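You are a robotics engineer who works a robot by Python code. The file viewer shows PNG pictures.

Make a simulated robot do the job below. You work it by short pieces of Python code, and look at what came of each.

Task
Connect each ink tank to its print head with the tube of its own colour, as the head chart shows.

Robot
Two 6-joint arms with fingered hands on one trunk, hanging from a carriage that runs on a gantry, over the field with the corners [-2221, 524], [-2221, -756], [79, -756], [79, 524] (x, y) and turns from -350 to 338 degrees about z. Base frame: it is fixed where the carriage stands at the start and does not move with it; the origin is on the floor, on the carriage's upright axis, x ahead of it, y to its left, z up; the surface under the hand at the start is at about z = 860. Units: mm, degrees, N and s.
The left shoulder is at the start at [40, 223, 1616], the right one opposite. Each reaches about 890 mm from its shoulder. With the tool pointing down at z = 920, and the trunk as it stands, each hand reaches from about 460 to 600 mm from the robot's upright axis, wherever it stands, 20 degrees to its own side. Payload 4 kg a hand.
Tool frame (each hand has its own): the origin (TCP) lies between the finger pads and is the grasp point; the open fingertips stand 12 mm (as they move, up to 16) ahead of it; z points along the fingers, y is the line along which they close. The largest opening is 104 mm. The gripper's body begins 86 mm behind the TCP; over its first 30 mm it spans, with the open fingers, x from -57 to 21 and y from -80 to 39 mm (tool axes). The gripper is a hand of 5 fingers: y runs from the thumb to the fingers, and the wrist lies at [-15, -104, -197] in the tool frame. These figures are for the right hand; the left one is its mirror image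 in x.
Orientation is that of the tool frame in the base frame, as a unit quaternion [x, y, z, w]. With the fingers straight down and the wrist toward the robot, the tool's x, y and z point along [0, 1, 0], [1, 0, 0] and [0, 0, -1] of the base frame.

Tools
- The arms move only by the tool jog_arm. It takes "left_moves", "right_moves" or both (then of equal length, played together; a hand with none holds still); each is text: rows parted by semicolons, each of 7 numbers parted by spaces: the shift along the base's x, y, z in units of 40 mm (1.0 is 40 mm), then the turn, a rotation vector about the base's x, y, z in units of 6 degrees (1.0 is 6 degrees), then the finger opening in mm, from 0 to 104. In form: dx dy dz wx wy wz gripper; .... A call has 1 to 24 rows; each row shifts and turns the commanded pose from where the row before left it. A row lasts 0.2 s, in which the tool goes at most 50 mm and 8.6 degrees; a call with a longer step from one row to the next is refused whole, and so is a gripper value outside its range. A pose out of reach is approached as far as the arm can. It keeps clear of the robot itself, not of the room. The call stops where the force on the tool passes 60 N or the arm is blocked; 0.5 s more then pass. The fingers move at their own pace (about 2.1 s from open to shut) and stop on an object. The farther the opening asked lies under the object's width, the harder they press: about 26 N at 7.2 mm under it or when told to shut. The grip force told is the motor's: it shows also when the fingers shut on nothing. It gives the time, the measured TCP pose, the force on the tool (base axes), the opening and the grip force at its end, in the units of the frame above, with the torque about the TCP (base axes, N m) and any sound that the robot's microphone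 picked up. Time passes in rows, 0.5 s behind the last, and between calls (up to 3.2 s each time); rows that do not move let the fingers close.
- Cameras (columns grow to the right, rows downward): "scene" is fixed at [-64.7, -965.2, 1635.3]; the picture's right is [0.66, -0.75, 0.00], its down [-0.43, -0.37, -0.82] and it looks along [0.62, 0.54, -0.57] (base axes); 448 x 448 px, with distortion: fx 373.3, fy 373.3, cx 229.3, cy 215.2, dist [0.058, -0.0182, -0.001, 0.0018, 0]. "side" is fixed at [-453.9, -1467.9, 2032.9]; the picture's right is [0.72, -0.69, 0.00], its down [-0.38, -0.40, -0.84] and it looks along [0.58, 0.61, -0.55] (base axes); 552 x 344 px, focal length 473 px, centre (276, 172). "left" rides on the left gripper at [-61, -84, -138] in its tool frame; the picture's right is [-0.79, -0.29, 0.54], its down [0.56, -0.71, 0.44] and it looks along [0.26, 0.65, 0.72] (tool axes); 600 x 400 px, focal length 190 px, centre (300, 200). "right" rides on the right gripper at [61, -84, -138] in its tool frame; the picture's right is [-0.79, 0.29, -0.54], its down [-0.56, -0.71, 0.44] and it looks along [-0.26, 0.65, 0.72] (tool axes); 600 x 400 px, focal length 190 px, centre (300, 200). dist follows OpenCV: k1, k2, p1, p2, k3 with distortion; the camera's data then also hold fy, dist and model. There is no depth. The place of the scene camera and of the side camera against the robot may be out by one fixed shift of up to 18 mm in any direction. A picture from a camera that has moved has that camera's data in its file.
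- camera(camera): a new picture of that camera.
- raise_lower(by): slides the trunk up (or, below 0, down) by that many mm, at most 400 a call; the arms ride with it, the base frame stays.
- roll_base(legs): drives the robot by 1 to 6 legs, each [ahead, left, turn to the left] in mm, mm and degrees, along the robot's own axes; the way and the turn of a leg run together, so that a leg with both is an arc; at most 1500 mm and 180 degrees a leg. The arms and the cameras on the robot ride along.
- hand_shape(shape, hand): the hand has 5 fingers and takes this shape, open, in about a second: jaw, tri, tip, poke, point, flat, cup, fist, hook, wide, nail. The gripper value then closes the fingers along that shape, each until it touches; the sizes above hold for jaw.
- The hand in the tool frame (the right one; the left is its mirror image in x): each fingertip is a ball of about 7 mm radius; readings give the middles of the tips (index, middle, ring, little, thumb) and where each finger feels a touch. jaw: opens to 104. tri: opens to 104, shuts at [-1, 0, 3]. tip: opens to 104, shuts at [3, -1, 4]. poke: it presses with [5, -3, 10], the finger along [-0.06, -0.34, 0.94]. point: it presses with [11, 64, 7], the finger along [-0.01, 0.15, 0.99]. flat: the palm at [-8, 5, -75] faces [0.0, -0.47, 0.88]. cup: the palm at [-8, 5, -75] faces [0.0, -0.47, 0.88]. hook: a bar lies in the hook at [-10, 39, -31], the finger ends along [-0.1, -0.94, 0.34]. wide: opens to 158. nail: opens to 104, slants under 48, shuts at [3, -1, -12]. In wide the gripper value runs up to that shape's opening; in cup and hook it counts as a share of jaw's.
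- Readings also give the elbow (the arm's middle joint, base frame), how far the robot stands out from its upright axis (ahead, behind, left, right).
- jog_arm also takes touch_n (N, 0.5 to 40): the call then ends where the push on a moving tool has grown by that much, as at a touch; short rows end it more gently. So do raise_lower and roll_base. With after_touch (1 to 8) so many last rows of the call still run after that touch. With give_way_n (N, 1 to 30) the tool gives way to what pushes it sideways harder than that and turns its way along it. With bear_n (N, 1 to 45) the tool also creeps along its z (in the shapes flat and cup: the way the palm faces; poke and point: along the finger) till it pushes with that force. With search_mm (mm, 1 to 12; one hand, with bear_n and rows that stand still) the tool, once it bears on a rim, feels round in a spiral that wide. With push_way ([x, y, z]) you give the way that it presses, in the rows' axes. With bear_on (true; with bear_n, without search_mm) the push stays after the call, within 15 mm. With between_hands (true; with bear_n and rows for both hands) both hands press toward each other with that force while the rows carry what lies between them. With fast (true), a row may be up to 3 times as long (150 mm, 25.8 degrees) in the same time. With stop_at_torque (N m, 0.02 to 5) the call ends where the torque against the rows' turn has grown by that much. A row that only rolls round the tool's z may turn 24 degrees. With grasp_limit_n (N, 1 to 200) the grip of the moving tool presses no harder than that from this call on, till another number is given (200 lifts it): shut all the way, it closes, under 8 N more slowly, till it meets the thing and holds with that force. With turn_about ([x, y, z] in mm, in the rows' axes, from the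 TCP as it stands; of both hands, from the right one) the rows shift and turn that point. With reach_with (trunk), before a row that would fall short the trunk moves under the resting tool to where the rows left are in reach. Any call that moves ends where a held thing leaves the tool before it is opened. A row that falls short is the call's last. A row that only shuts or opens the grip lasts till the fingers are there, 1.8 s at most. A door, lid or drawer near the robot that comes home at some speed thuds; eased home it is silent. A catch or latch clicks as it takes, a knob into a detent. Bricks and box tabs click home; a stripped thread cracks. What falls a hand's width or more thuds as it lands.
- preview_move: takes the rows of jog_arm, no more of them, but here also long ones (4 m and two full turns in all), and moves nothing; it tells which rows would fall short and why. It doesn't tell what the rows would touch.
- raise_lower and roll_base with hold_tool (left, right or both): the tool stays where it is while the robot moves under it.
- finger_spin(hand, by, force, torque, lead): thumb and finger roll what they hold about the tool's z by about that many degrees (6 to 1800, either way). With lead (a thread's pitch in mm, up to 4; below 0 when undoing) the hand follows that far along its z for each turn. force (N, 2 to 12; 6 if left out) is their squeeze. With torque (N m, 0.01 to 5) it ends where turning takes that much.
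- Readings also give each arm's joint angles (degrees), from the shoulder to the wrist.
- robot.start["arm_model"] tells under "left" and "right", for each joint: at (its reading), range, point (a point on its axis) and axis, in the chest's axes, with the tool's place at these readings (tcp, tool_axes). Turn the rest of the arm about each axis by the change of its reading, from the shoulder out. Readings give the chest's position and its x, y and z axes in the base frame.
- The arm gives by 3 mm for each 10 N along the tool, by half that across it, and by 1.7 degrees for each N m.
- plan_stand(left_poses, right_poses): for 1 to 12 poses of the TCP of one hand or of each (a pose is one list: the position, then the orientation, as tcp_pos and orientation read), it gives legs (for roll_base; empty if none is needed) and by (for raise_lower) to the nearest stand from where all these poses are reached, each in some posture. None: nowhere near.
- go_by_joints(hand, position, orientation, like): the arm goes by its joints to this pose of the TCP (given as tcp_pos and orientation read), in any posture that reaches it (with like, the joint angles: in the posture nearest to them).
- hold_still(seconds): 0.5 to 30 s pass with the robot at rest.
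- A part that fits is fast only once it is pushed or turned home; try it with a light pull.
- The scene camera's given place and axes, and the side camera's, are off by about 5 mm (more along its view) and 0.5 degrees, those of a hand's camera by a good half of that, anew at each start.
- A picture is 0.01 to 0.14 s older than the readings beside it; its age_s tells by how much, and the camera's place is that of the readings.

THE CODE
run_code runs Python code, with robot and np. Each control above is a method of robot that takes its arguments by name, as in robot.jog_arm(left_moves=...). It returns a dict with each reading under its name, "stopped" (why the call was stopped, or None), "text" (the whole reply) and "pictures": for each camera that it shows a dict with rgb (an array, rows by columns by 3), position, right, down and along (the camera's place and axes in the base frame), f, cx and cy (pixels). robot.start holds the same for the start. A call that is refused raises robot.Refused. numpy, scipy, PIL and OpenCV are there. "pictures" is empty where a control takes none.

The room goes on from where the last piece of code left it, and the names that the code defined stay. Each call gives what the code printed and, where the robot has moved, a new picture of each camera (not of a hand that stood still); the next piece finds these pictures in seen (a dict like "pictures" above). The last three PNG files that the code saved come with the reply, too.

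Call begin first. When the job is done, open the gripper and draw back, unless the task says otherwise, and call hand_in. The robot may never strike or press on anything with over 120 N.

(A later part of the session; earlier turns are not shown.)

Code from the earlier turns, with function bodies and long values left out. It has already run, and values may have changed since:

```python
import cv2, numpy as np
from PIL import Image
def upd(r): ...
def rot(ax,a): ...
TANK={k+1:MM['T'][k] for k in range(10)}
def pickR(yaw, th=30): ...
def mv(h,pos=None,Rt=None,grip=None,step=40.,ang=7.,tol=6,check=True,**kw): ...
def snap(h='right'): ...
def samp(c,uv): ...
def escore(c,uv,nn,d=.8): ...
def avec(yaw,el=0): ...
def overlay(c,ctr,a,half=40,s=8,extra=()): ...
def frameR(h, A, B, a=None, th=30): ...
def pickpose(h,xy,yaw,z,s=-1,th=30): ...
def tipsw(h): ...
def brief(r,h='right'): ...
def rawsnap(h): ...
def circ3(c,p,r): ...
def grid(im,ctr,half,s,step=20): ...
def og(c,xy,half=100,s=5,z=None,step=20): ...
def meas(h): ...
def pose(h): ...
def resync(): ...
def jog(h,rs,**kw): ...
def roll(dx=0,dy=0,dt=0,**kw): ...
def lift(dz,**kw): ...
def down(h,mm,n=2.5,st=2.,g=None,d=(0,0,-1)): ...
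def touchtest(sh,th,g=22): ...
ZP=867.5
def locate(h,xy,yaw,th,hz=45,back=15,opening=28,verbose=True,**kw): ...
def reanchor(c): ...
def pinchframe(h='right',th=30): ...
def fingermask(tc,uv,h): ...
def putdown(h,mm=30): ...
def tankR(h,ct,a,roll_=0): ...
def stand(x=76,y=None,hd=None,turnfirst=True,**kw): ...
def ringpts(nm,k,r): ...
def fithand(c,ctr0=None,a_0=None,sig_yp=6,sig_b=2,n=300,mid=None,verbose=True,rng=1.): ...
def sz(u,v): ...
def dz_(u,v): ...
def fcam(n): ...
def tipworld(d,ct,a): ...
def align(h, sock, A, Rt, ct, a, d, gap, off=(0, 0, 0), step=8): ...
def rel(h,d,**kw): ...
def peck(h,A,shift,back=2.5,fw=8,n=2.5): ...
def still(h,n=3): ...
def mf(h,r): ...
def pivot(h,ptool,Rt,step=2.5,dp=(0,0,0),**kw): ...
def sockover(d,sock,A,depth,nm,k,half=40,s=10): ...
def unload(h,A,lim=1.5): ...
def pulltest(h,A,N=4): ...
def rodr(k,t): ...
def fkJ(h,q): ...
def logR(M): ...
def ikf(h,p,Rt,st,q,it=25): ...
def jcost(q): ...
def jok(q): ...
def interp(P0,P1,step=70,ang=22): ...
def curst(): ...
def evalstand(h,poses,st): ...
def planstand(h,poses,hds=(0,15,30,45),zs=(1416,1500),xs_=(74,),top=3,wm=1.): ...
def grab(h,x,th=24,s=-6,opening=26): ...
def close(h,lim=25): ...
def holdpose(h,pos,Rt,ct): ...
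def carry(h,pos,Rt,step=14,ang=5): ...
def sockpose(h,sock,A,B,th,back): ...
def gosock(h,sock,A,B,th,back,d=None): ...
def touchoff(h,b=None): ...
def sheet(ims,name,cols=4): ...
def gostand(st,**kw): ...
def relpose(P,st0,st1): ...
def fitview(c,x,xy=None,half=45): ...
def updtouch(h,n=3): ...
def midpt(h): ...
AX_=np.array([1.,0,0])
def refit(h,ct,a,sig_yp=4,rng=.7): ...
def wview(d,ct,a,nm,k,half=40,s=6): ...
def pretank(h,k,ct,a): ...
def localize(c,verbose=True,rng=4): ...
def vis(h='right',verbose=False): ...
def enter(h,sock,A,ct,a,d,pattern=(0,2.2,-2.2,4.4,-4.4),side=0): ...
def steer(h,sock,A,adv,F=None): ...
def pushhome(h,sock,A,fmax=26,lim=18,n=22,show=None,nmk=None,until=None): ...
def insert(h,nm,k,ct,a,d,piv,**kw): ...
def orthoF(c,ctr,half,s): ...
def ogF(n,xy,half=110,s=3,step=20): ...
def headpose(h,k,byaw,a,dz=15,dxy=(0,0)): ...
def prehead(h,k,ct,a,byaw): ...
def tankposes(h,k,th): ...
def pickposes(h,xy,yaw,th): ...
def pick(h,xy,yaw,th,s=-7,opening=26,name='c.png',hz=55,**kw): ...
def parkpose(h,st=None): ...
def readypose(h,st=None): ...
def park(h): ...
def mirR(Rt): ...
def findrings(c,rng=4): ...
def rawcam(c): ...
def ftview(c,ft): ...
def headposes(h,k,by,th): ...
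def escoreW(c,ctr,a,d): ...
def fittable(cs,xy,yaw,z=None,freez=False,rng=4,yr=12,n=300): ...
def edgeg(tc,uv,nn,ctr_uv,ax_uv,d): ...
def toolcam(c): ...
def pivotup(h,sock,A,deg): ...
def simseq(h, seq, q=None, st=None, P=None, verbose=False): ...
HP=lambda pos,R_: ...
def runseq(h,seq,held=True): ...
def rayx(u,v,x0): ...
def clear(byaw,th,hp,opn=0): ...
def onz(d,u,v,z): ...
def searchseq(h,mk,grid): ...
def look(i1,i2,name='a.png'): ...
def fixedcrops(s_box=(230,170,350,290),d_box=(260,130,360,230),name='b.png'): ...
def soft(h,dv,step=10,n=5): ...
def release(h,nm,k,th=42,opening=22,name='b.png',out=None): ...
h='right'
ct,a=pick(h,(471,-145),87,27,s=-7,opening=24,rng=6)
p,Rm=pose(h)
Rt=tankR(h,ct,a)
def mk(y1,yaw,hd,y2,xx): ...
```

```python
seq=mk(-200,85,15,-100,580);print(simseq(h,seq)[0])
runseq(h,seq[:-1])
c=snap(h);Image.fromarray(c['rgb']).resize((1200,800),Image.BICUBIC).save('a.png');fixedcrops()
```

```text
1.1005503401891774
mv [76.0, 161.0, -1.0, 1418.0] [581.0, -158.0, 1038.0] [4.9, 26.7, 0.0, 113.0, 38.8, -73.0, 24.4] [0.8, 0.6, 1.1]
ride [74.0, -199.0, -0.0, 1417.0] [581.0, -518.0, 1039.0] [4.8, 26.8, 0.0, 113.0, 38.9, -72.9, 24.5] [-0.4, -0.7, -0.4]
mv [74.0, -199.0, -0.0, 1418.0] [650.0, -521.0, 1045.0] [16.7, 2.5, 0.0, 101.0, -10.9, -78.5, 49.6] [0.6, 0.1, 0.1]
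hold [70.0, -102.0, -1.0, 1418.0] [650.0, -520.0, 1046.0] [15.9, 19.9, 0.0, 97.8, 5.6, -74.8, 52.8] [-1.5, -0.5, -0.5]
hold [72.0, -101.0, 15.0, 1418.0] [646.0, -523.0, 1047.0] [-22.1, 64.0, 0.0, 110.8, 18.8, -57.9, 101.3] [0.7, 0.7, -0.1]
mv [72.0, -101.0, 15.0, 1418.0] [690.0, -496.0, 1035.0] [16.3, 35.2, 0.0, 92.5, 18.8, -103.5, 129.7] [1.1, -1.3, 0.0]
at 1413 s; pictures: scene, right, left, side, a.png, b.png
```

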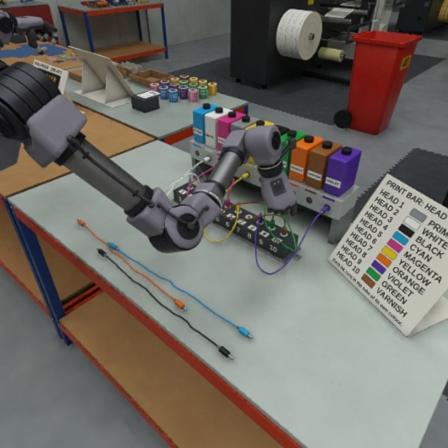

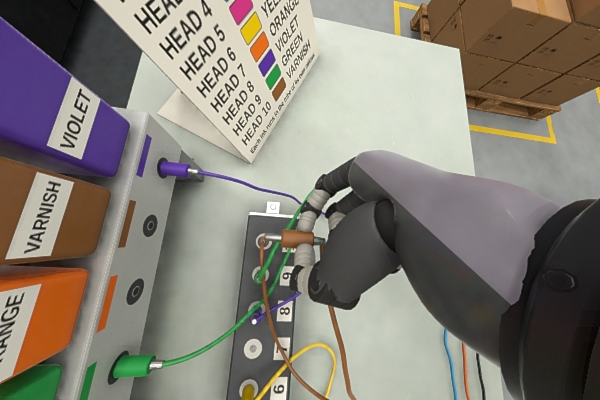

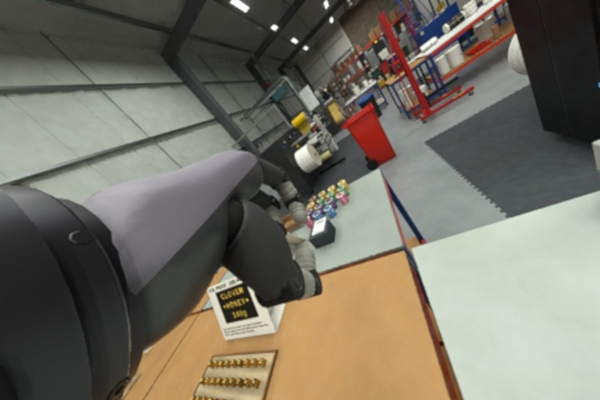

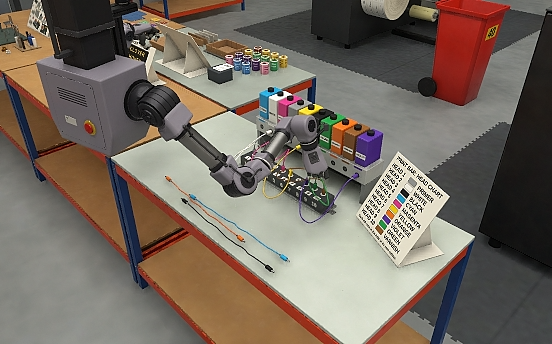

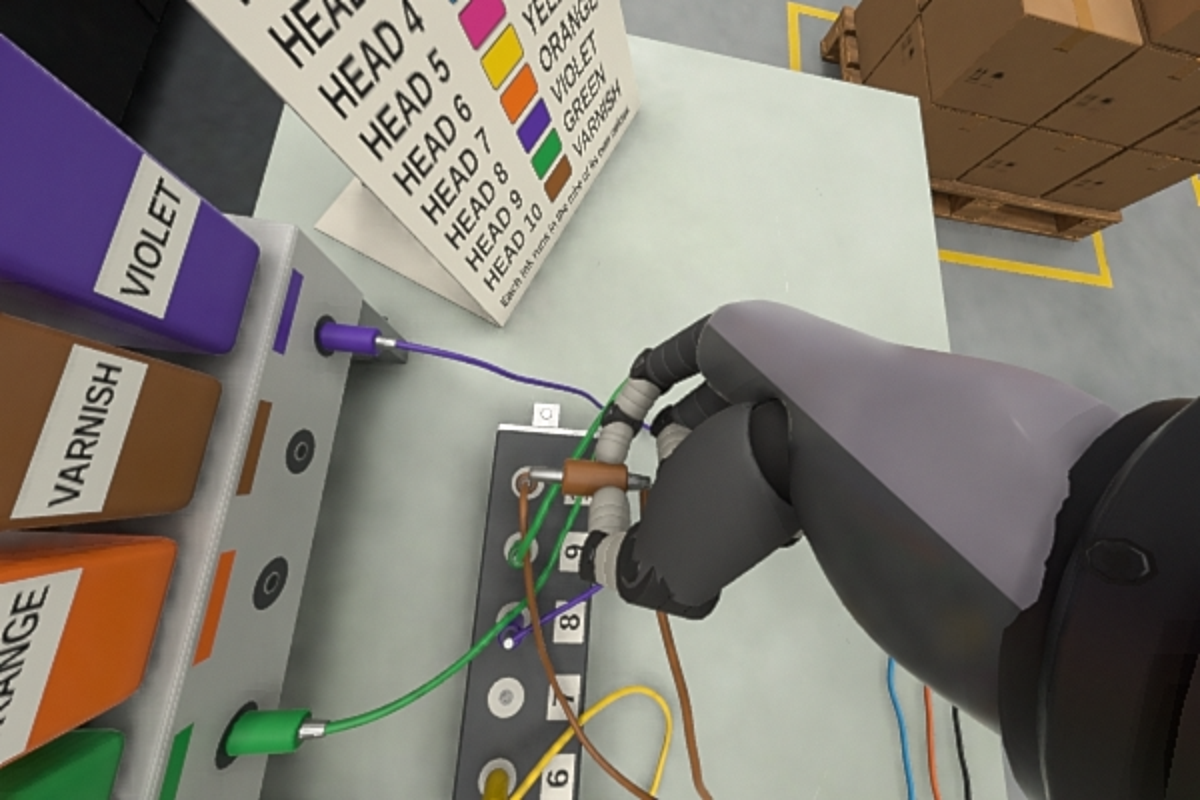

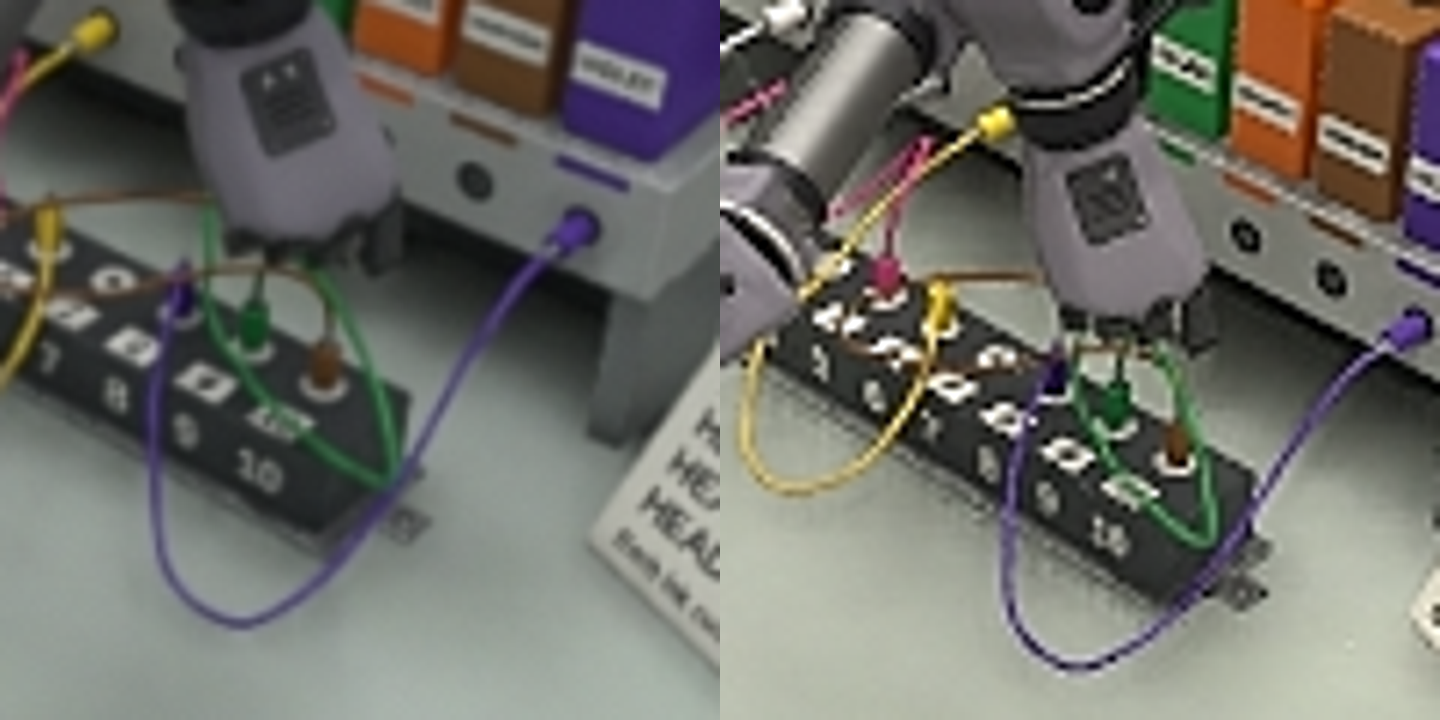

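```python
carry(h,(620,-500,1050),pickR(45,20))
r=upd(robot.roll_base(legs=[[*(rot('z',-curst()[2])@np.array([-40,-290.,0]))[:2].tolist(),0]],touch_n=4));resync()
print(r['stopped'],r[h+'_force'],curst(),pose(h)[0],r[h+'_grip_width'],r.get(h+'_touch'))
c=snap(h);Image.fromarray(c['rgb']).resize((1200,800),Image.BICUBIC).save('a.png')
```

```text
None [-0.1, 0.1, 0.3] (40.9, -388.8, 14.6, 1417.3) [ 584.4 -785.1 1034.7] 7.6 [[4.6, 5.1, -11.0], None, None, None, [1.9, -9.1, -10.8]]
at 1423 s; pictures: scene, right, left, side, a.png
```

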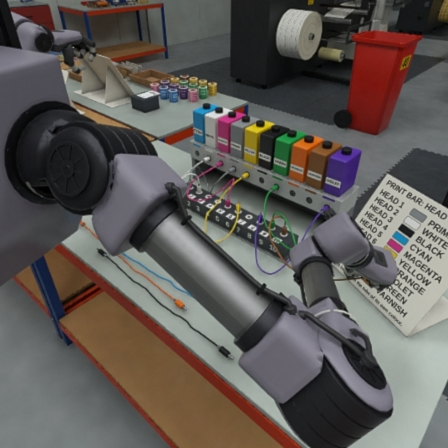

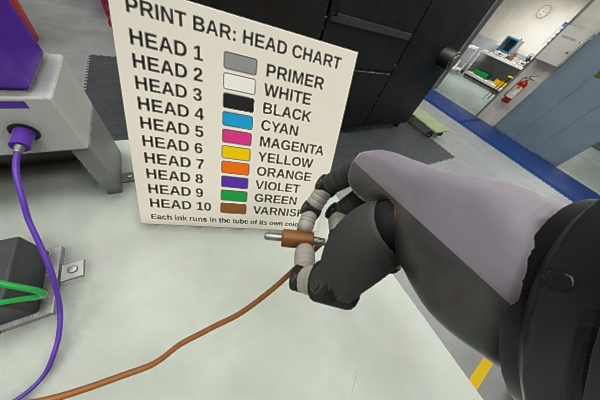

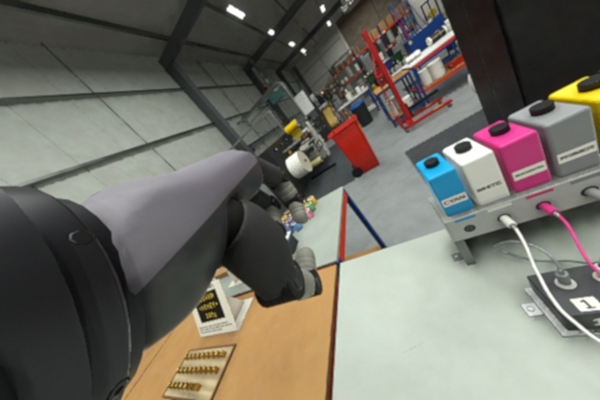

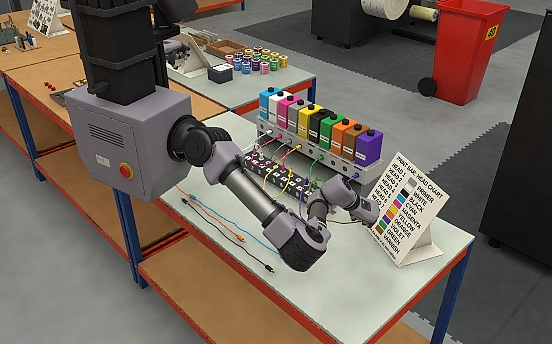

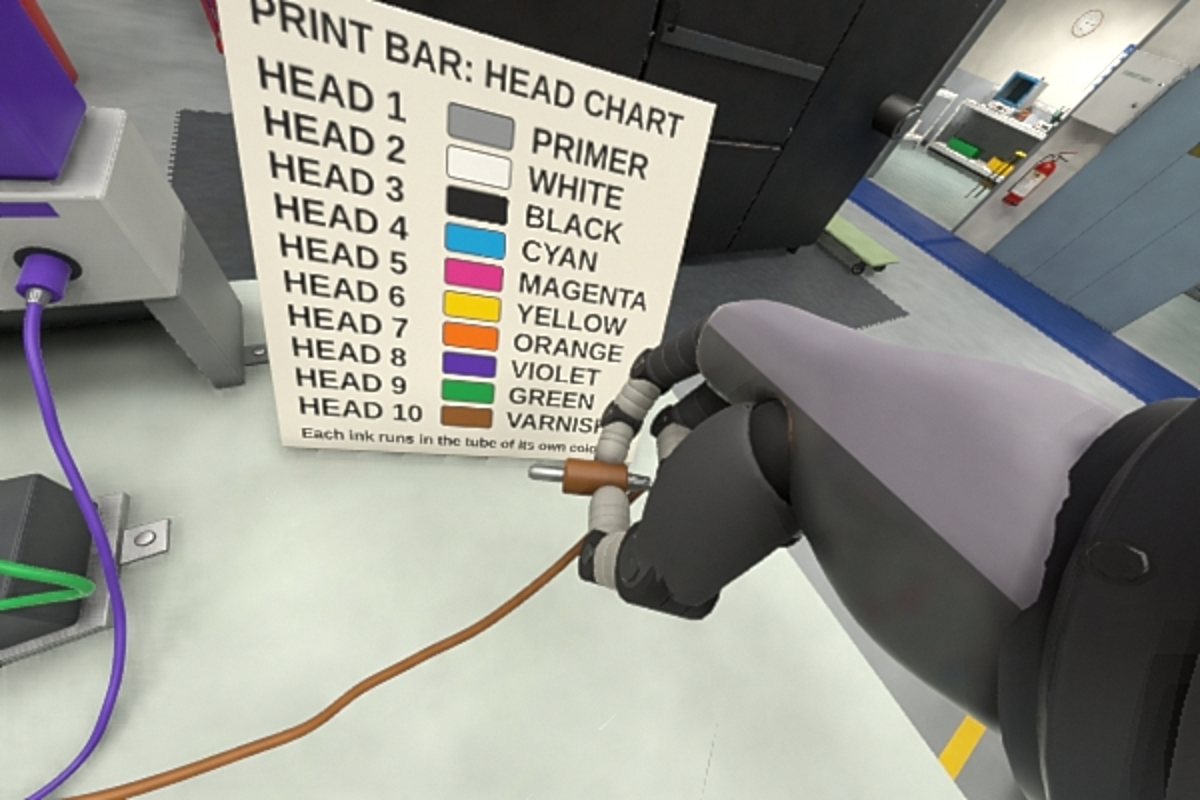

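```python
stand(74,-190,15)
seq=[('mv',HP(TANK[9]+[-150,-75,60],Rt)),('hold',(74,-105,15,1416))]
print(simseq(h,seq,verbose=True)[0])
runseq(h,seq)
ct,a,d=pretank(h,9,ct,a)
fixedcrops()
```

```text
mv [68.0, -189.0, 14.0, 1417.0] [690.0, -572.0, 1041.0] [18, 33, 92, 16, -105, 129] 1.5
hold [74.0, -105.0, 15.0, 1416.0] [690.0, -572.0, 1041.0] [13, 47, 88, 30, -96, 130] 1.5
1.4682404619790057
mv [68.0, -189.0, 14.0, 1417.0] [691.0, -571.0, 1041.0] [19.0, 32.4, 0.0, 91.5, 15.9, -105.2, 128.6] [1.3, -0.8, -0.4]
hold [72.0, -108.0, 14.0, 1417.0] [690.0, -574.0, 1040.0] [14.6, 45.1, 0.0, 87.1, 28.4, -96.9, 127.9] [0.3, -0.2, 0.0]
toff [-0.8  0.2  2.7]
inhand ctr [ 7.4 -3.7 -9. ] a [0.876, -0.252, 0.412] tip [ 31.3 -10.6   2.3] s 4.4 score 4.56 yaw -1.6 theta 23.7
rings H7 T8 T9  rms 0.03 tcp shift [ 0.7  1.7 -0.6] rot [0.04, -0.04, -0.03]
inhand ctr [ 7.4 -3.7 -8.9] a [0.876, -0.249, 0.413] tip [ 31.3 -10.5   2.3] s 4.4 score 4.49 yaw -1.4 theta 23.8
rings  rms 0.00 tcp shift [ 0.7  1.4 -0.8] rot [0.0, 0.0, 0.0]
tip-sock [-7.6 -0.7 -0.3] [1.0, -0.001, -0.001] cam [ 820.3 -501.6 1153. ] [40.8, 24.4, 0.0, 47.8, 4.5, -80.3, 115.1]
at 1437 s; pictures: scene, right, left, side, a.png, b.png
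```

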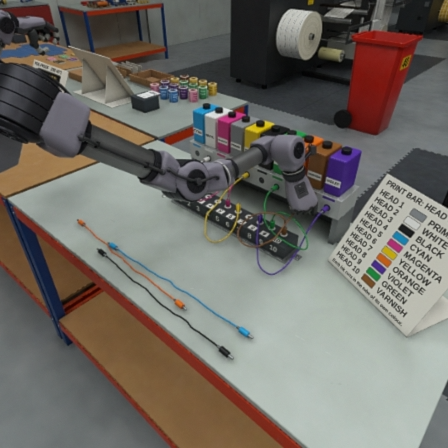

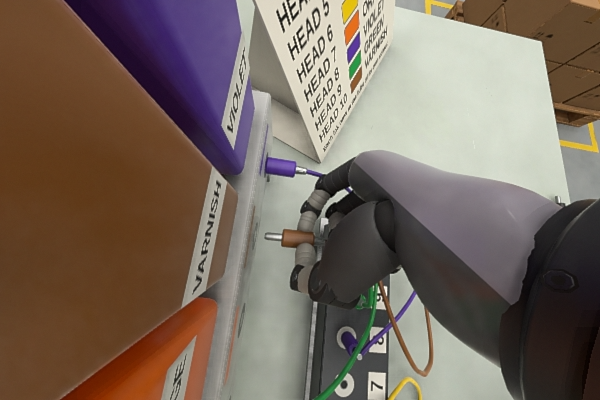

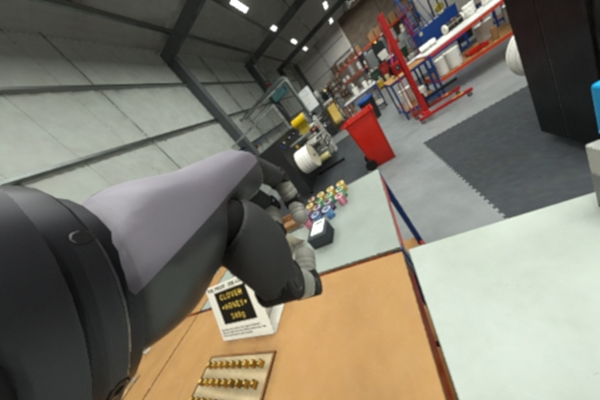

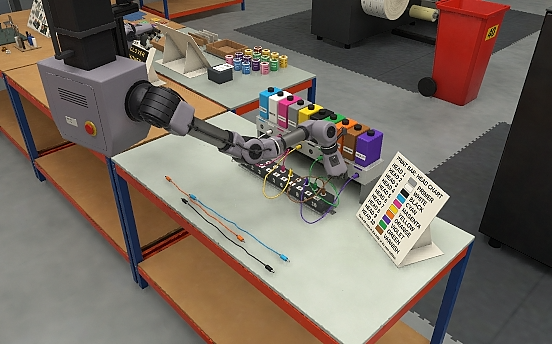

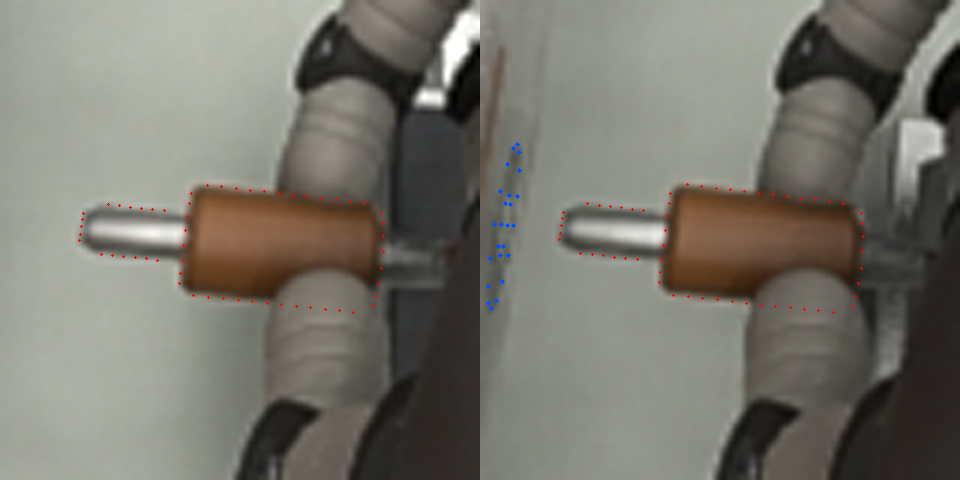

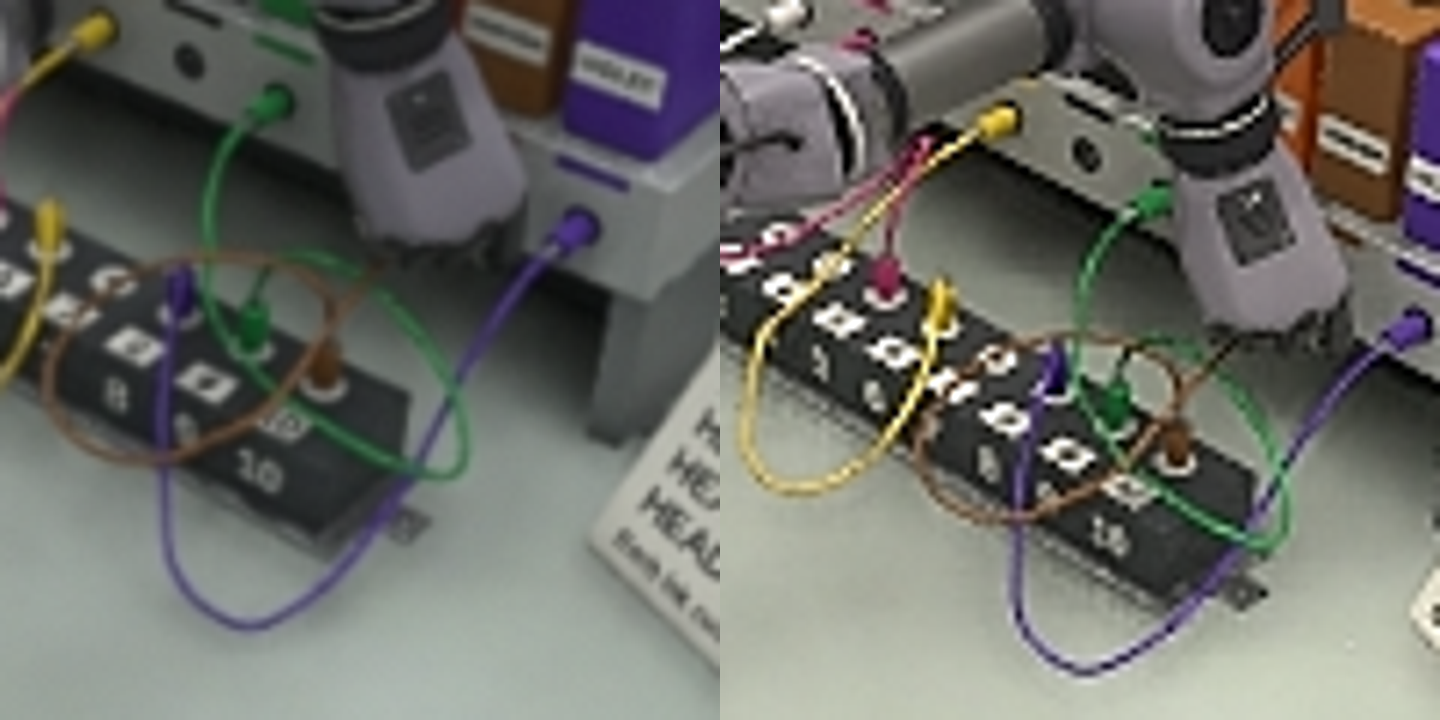

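```python
align(h,TANK[9],AX_,rot('y',-1.2)@tankR(h,ct,a),ct,a,d,8)
ct,a,d=refit(h,ct,a,2,.4);t,aw=tipworld(d,ct,a);print(t-TANK[9],aw,d['position'])
home=insert(h,'T',9,ct,a,d,14)
if home:
    release(h,'T',9,opening=24)
    soft(h,(-90,30,30),step=14)
    c2=reanchor(snap('right'));d2,_=localize(c2)
    Image.fromarray(c2['rgb']).resize((1200,800),Image.BICUBIC).save('c.png')
```

```text
inhand ctr [ 7.4 -3.7 -8.9] a [0.877, -0.246, 0.413] tip [ 31.4 -10.4   2.4] s 4.5 score 4.52 yaw -1.2 theta 23.8
rings T9  rms 0.00 tcp shift [ 0.6  1.5 -0.8] rot [0.01, 0.0, 0.0]
[-8.3  0.2  0. ] [ 1. -0.  0.] [ 816.3 -500.9 1153.2]
try 0 depth 5.5 [-0.5, 1.3, 0.4] True
1N(0.8) b25.6 e2.2 | 4N(0.5) b25.9 e0.3 | 3N(0.3) b22.8 e0.5 | 5N(0.7) b22.2 e1.9 -> F [-4.8  0.7  0.1] home False
pivoted; toff [-0.3  0.   3.3] [ 0.8  0.4 -0.5] back 21.2
regrip toff [ 0.4 -0.1  2.6] back 23.8 [ 0.   1.  -1.7] [[5.0, 5.7, -10.6], None, None, None, [2.0, -8.9, -8.9]]
!! heard: snap
0N(1.0) b24.4 e1.5 | 3N(1.6) b23.6 e2.4 | 4N(0.8) b23.2 e1.6 | 7N(0.6) b23.0 e1.1 | 7N(1.0) b21.5 e0.9 | 9N(1.1) b20.8 e0.5 | 11N(0.4) b19.9 e1.1 | 13N(0.4) b19.7 e1.4 | 9N(1.9) b16.5 e0.1 -> F [-9.1 -0.5 -1.3] home True
pull 5.47
after opening [1.2, -1.0, 0.5] None
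[0.0, -0.3, 0.1] None
rings H7 T6 T8  rms 0.03 tcp shift [ 1.2  1.9 -0.1] rot [-0.02, 0.02, -0.04]
at 1481 s; pictures: scene, right, side, a.png, b.png, c.png
```

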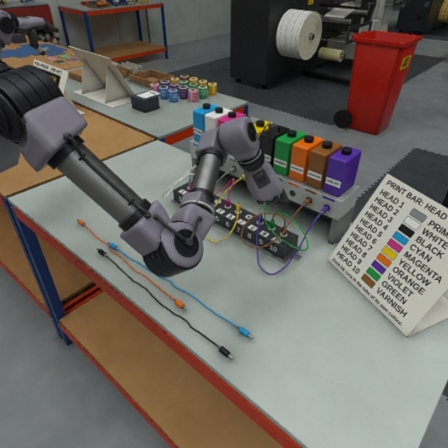

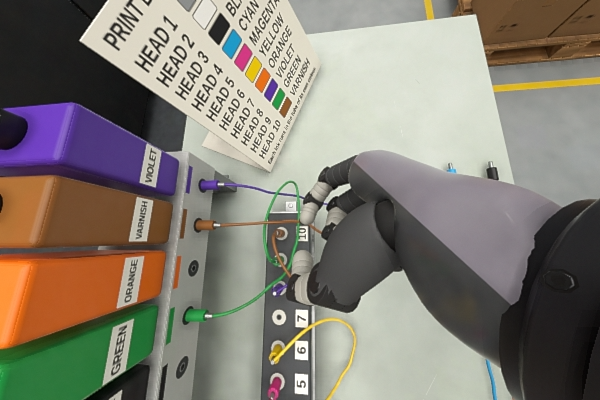

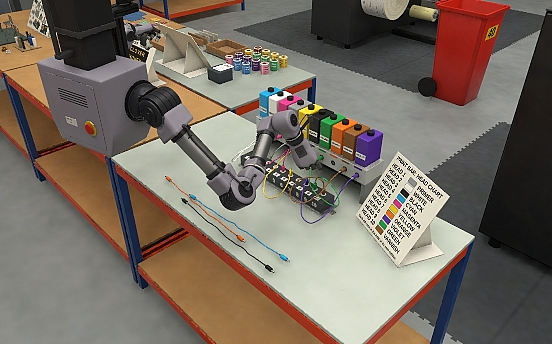

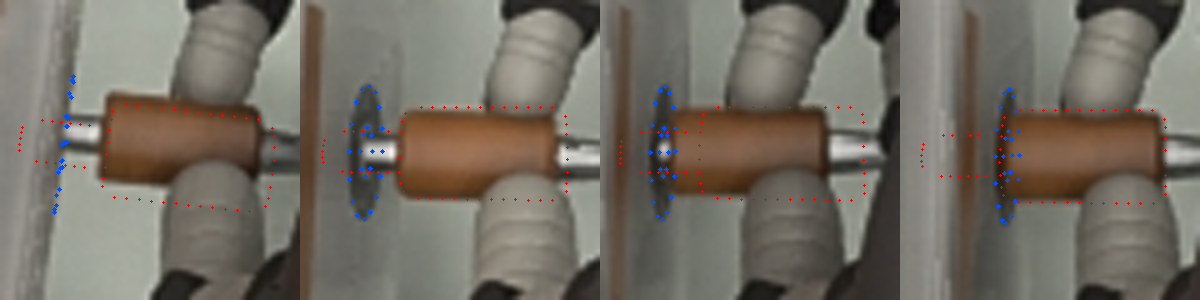

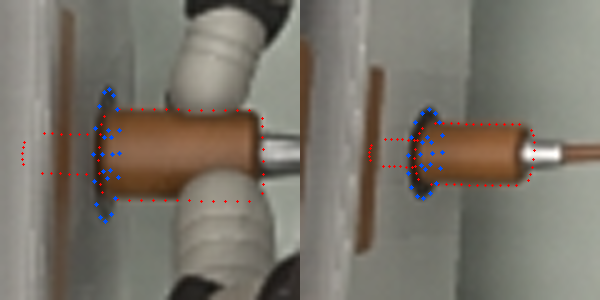

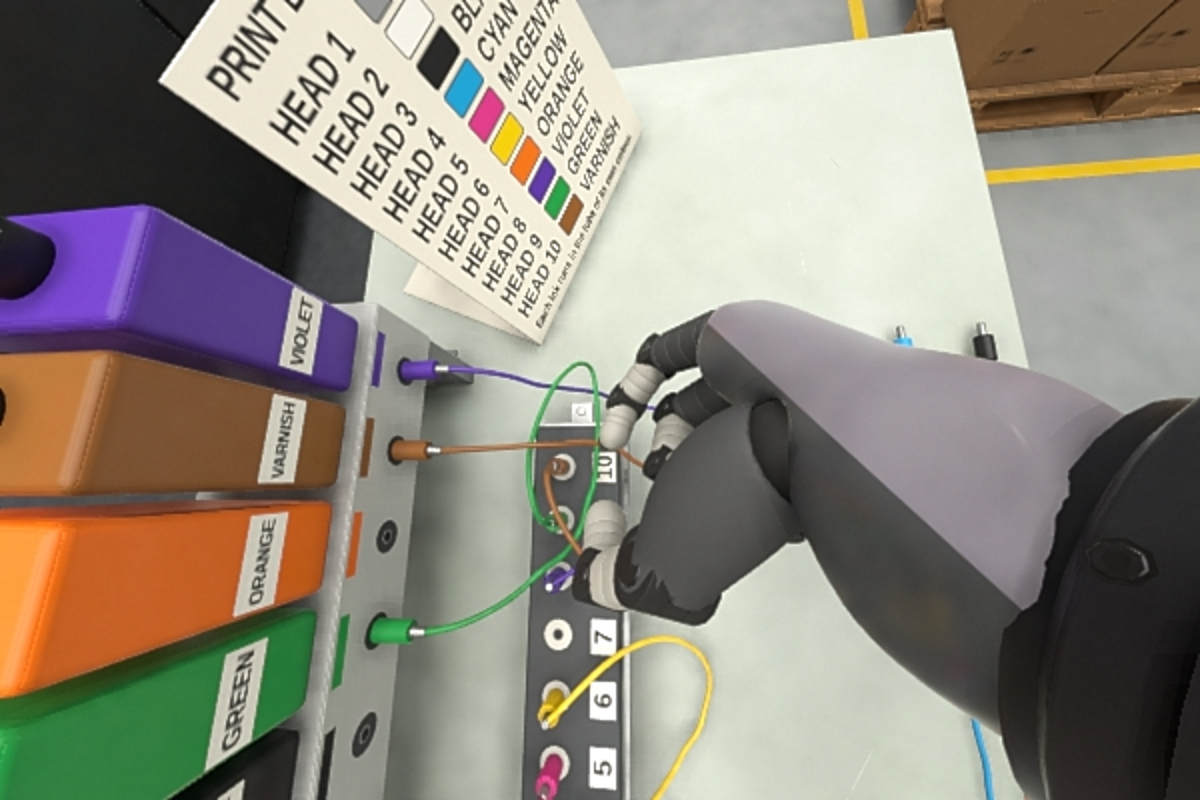

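```python
Image.fromarray(np.hstack([sockover(d2,TANK[kk],AX_,14.2,'T',kk,25,8) for kk in (7,9,10)])).save('c.png')
h='right'
mv(h,*readypose(h))
st=planstand(h,pickposes(h,(374,-95),90,20)+pickposes(h,(420,-95),80,27)[::-1],hds=(0,),xs_=(0,-50,-100),zs=(1416,),wm=.1)
stand(74,-105,0);stand(st[0],st[1],0)
mv(h,*pickpose(h,(374,-95),90,ZP+120,s=-24,th=20),grip=20)
x,c=locate(h,(374,-95),90,20,hz=55,back=28,opening=20,rng=5)
Image.fromarray(og(c,(365,-90),half=60,s=7,step=10)).save('a.png');Image.fromarray(fitview(c,x)).save('b.png')
```

```text
0.11 [-50.0, 195.0, 0.0, 1416.0] [[-12, 24, 121, 25, -69, 33], [-12, 19, 111, 23, -60, 26], [-11, 12, 101, 20, -54, 20], [-11, 17, 119, 20, -69, 29], [-5, 15, 112, 19, -67, 38], [-5, 11, 94, 20, -51, 31], [-7, 17, 104, 23, -58, 36], [-6, 21, 115, 24, -67, 42]]
0.12 [-50.0, 265.0, 0.0, 1416.0] [[-16, 42, 116, 37, -56, 39], [-14, 33, 106, 35, -52, 28], [-11, 24, 98, 31, -49, 21], [-15, 34, 115, 33, -59, 35], [-7, 29, 108, 32, -59, 42], [-4, 21, 91, 31, -47, 29], [-7, 29, 100, 35, -52, 36], [-9, 36, 110, 36, -58, 45]]
0.12 [-100.0, 195.0, 0.0, 1416.0] [[-2, 20, 113, 24, -72, 29], [-3, 16, 103, 23, -62, 23], [-2, 10, 93, 20, -55, 18], [-2, 14, 111, 20, -71, 26], [4, 12, 103, 19, -67, 36], [4, 9, 85, 20, -51, 29], [2, 15, 95, 23, -59, 33], [3, 17, 106, 23, -69, 38]]
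plug [372.6 -96.4  92.2] score 4.53
at 1491 s; pictures: scene, right, left, side, c.png, a.png, b.png
```

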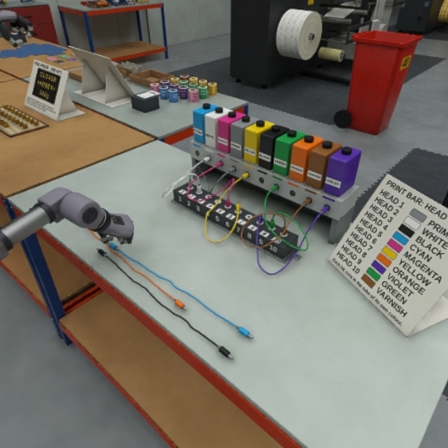

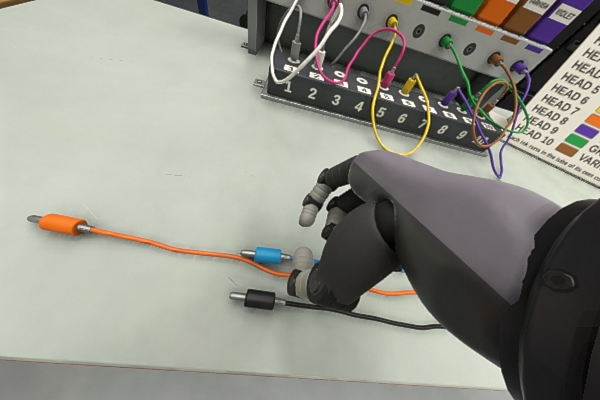

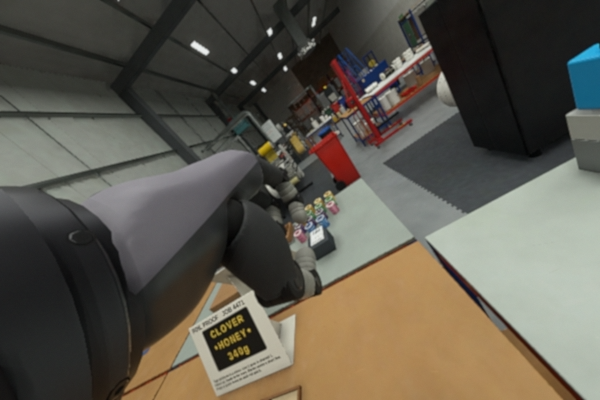

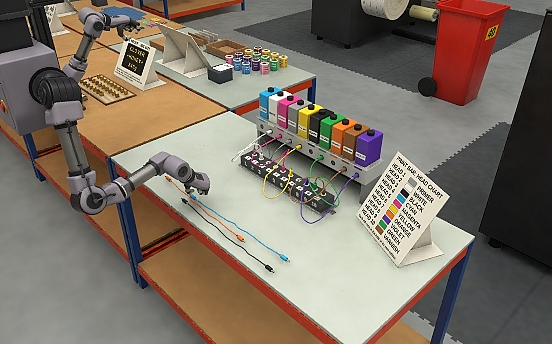

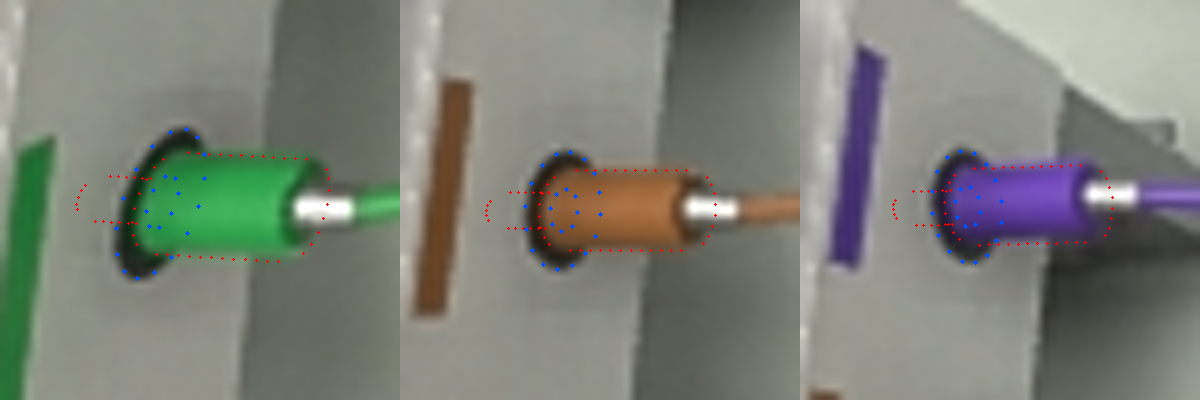

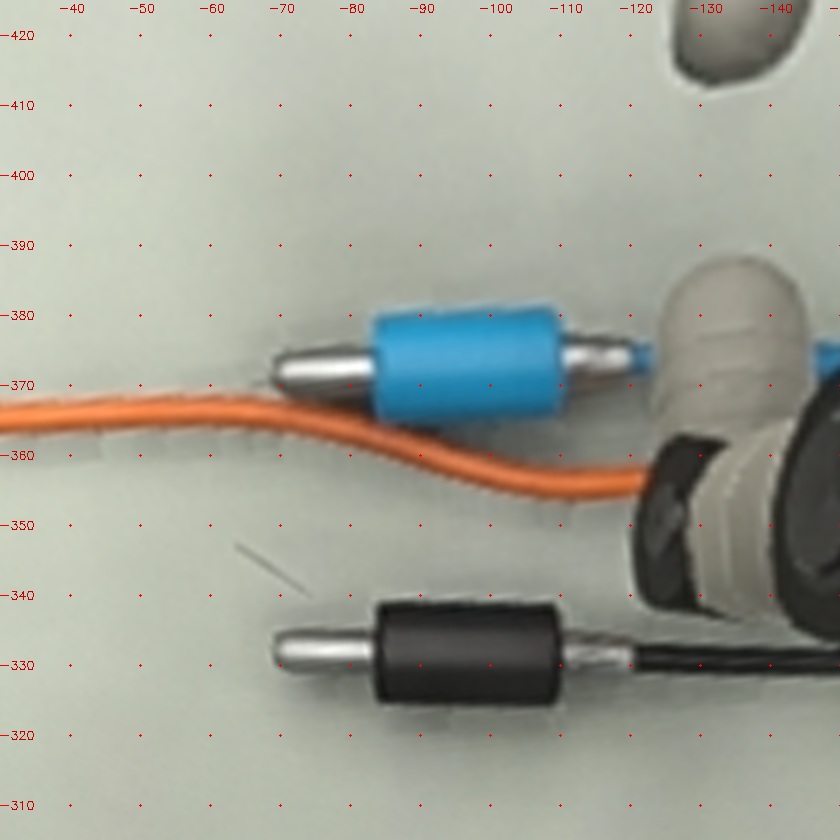

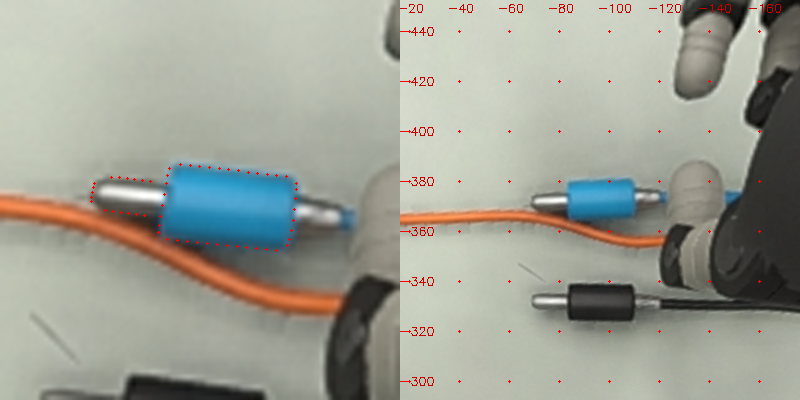

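```python
P1=pickpose(h,(352,-96),2,ZP+60,s=0,th=10);P2=pickpose(h,(352,-96),2,ZP+6,s=0,th=10);P3=pickpose(h,(405,-96),2,ZP+6,s=0,th=10)
print(simseq(h,[('mv',P1),('mv',P2),('mv',P3)],verbose=True)[0])
jog(h,[[0,0,0,0,0,0,1]],grasp_limit_n=4)
mv(h,*P1)
mv(h,*pickpose(h,(352,-96),2,ZP+16,s=0,th=10),step=12);print(tipsw(h))
r=rel(h,(0,0,-(tipsw(h)[[0,4],2].mean()-873)),step=3,touch_n=2);print(r['stopped'],tipsw(h),r.get(h+'_touch'))
c=snap(h);Image.fromarray(c['rgb'][120:340,170:440]).resize((1080,880),Image.BICUBIC).save('a.png')
```

```text
fail mv [-11.0, -2.0, 0.0, 109.0, -23.0, -70.0, 65.0]
1000000000.0
Traceback (most recent call last):
  File "code161", line 4, in <module>
    mv(h,*P1)
    ~~^^^^^^^
  File "code13", line 11, in mv
    if 'would fall short' in t: raise Halt(t)
                                ^^^^^^^^^^^^^
Halt: right hand would fall short: row 8, 9 (row 8: the arm would meet the robot's body; short by 1.0 mm and 3.0 degrees; another posture of the arm reaches the last pose; with reach_with the robot looks for a place from which the rows are in reach)
right fingertips at the last pose, as now bent (base frame): [[353.0, -100.0, 928.0], [332.0, -90.0, 962.0], [316.0, -84.0, 967.0], [300.0, -79.0, 971.0], [349.0, -90.0, 929.0]]
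at 1493 s; pictures: scene, right, side
```

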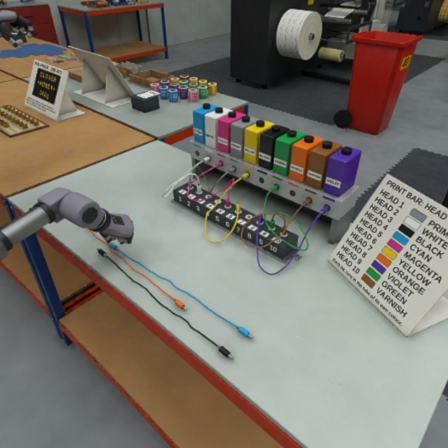

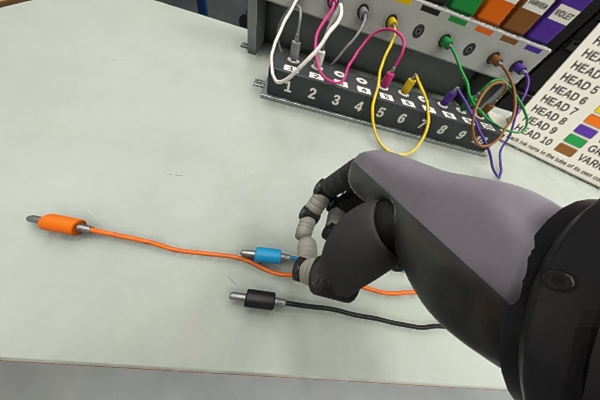

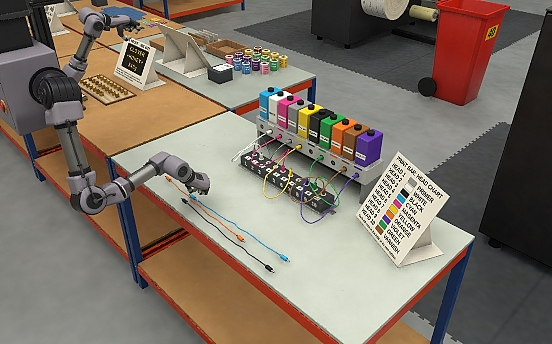

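```python
seq=[('hold',(-50,300,0,1416)),('mv',P1),('mv',P2),('mv',P3)]
cc,_=simseq(h,seq,verbose=True);assert cc<5
runseq(h,seq[:2],held=False)
mv(h,*pickpose(h,(352,-96),2,ZP+16,s=0,th=10),step=12);print(tipsw(h))
r=rel(h,(0,0,-(tipsw(h)[[0,4],2].mean()-873)),step=3,touch_n=2);print(r['stopped'],tipsw(h),r.get(h+'_touch'))
c=snap(h);Image.fromarray(c['rgb'][120:340,170:440]).resize((1080,880),Image.BICUBIC).save('a.png')
```

```text
hold [-50.0, 300.0, 0.0, 1416.0] [375.0, -121.0, 908.0] [-14, 39, 102, 42, -48, 27] 0.0
mv [-50.0, 300.0, 0.0, 1416.0] [351.0, -96.0, 915.0] [-1, 3, 96, -34, -94, 103] 0.3
mv [-50.0, 300.0, 0.0, 1416.0] [351.0, -96.0, 861.0] [-1, 2, 87, -34, -85, 108] 0.3
mv [-50.0, 300.0, 0.0, 1416.0] [404.0, -96.0, 861.0] [8, 2, 76, -34, -84, 109] 0.4
hold [-46.0, 302.0, -0.0, 1417.0] [375.0, -122.0, 907.0] [-14.0, 39.2, 0.0, 101.4, 42.6, -47.8, 26.3] [0.3, 0.2, -0.1]
mv [-46.0, 302.0, -0.0, 1417.0] [351.0, -97.0, 915.0] [-0.9, 3.5, 0.0, 96.2, -33.0, -93.6, 103.3] [-0.9, 0.4, 0.6]
[[ 354.  -100.7  883.7]
 [ 331.9  -91.4  923. ]
 [ 314.2  -85.1  928.7]
 [ 299.6  -79.8  930.9]
 [ 350.8  -90.6  883.6]]
None [[ 353.7 -100.6  873. ]
 [ 331.6  -91.3  912.2]
 [ 313.9  -85.   917.9]
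 [ 299.3  -79.8  920.1]
 [ 350.5  -90.5  872.8]] None
at 1502 s; pictures: scene, right, left, side, a.png
```

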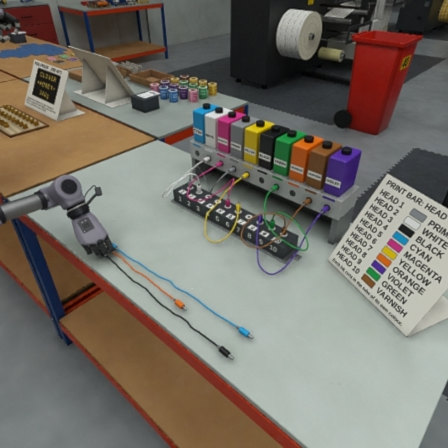

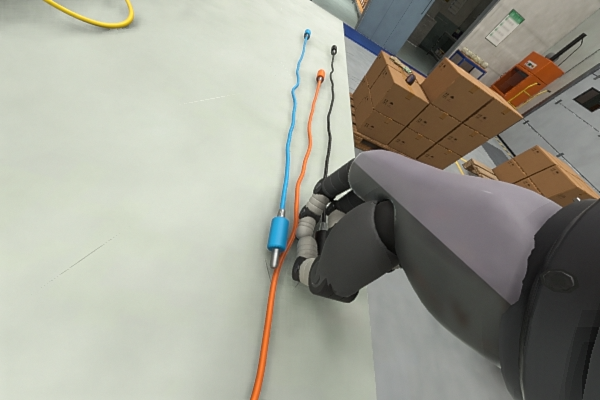

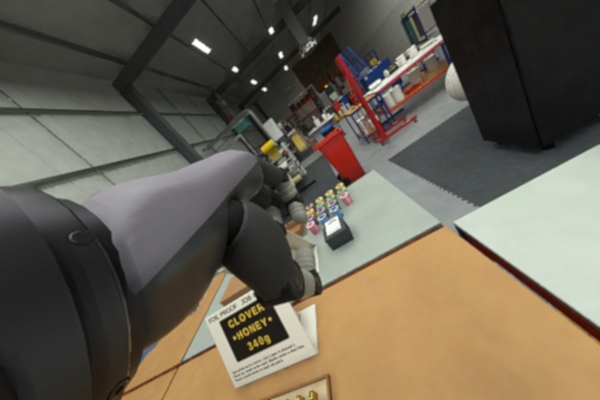

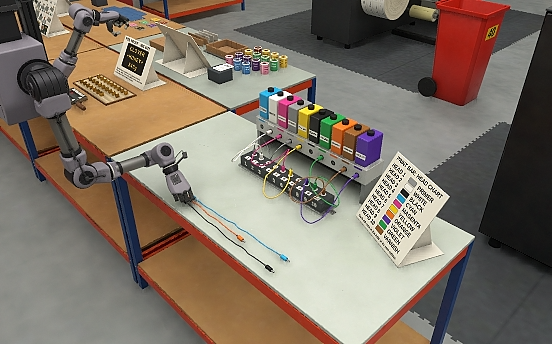

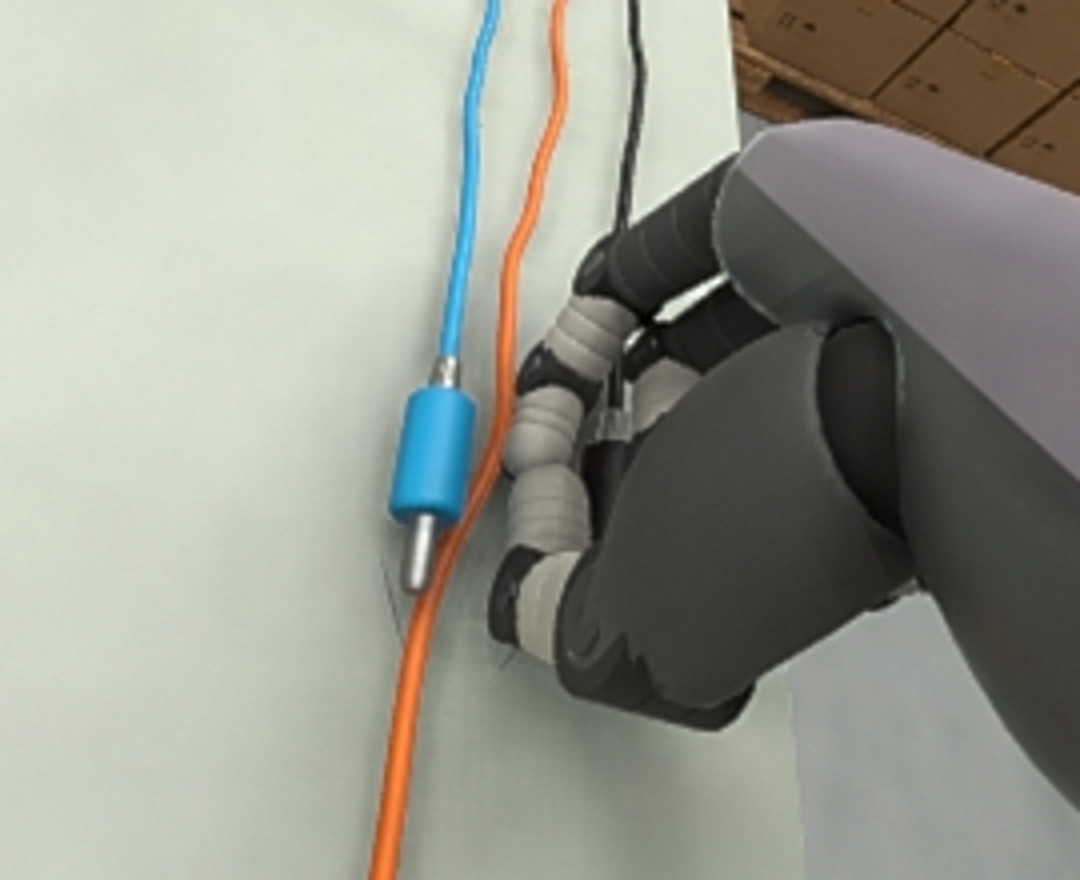

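```python
r=rel(h,(52,0,0),step=4,touch_n=3);print(r['stopped'],r[h+'_force'],tipsw(h)[[0,4]])
i1=snap(h)['rgb']
rel(h,(-4,0,0));rel(h,(0,0,55),step=14)
c=reanchor(snap(h))
Image.fromarray(og(c,(400,-100),half=70,s=6,step=10)).save('a.png')
xc,sc=fittable([c],(418,-96),85,rng=8,yr=25,n=900);print(xc,sc)
Image.fromarray(fitview(c,xc)).save('b.png')
```

```text
None [-0.6, -0.2, -0.1] [[ 405.9 -100.9  873.1]
 [ 402.7  -90.8  873. ]]
[417.8 -98.7  77.9] 4.758419513702393
at 1507 s; pictures: scene, right, side, a.png, b.png
```

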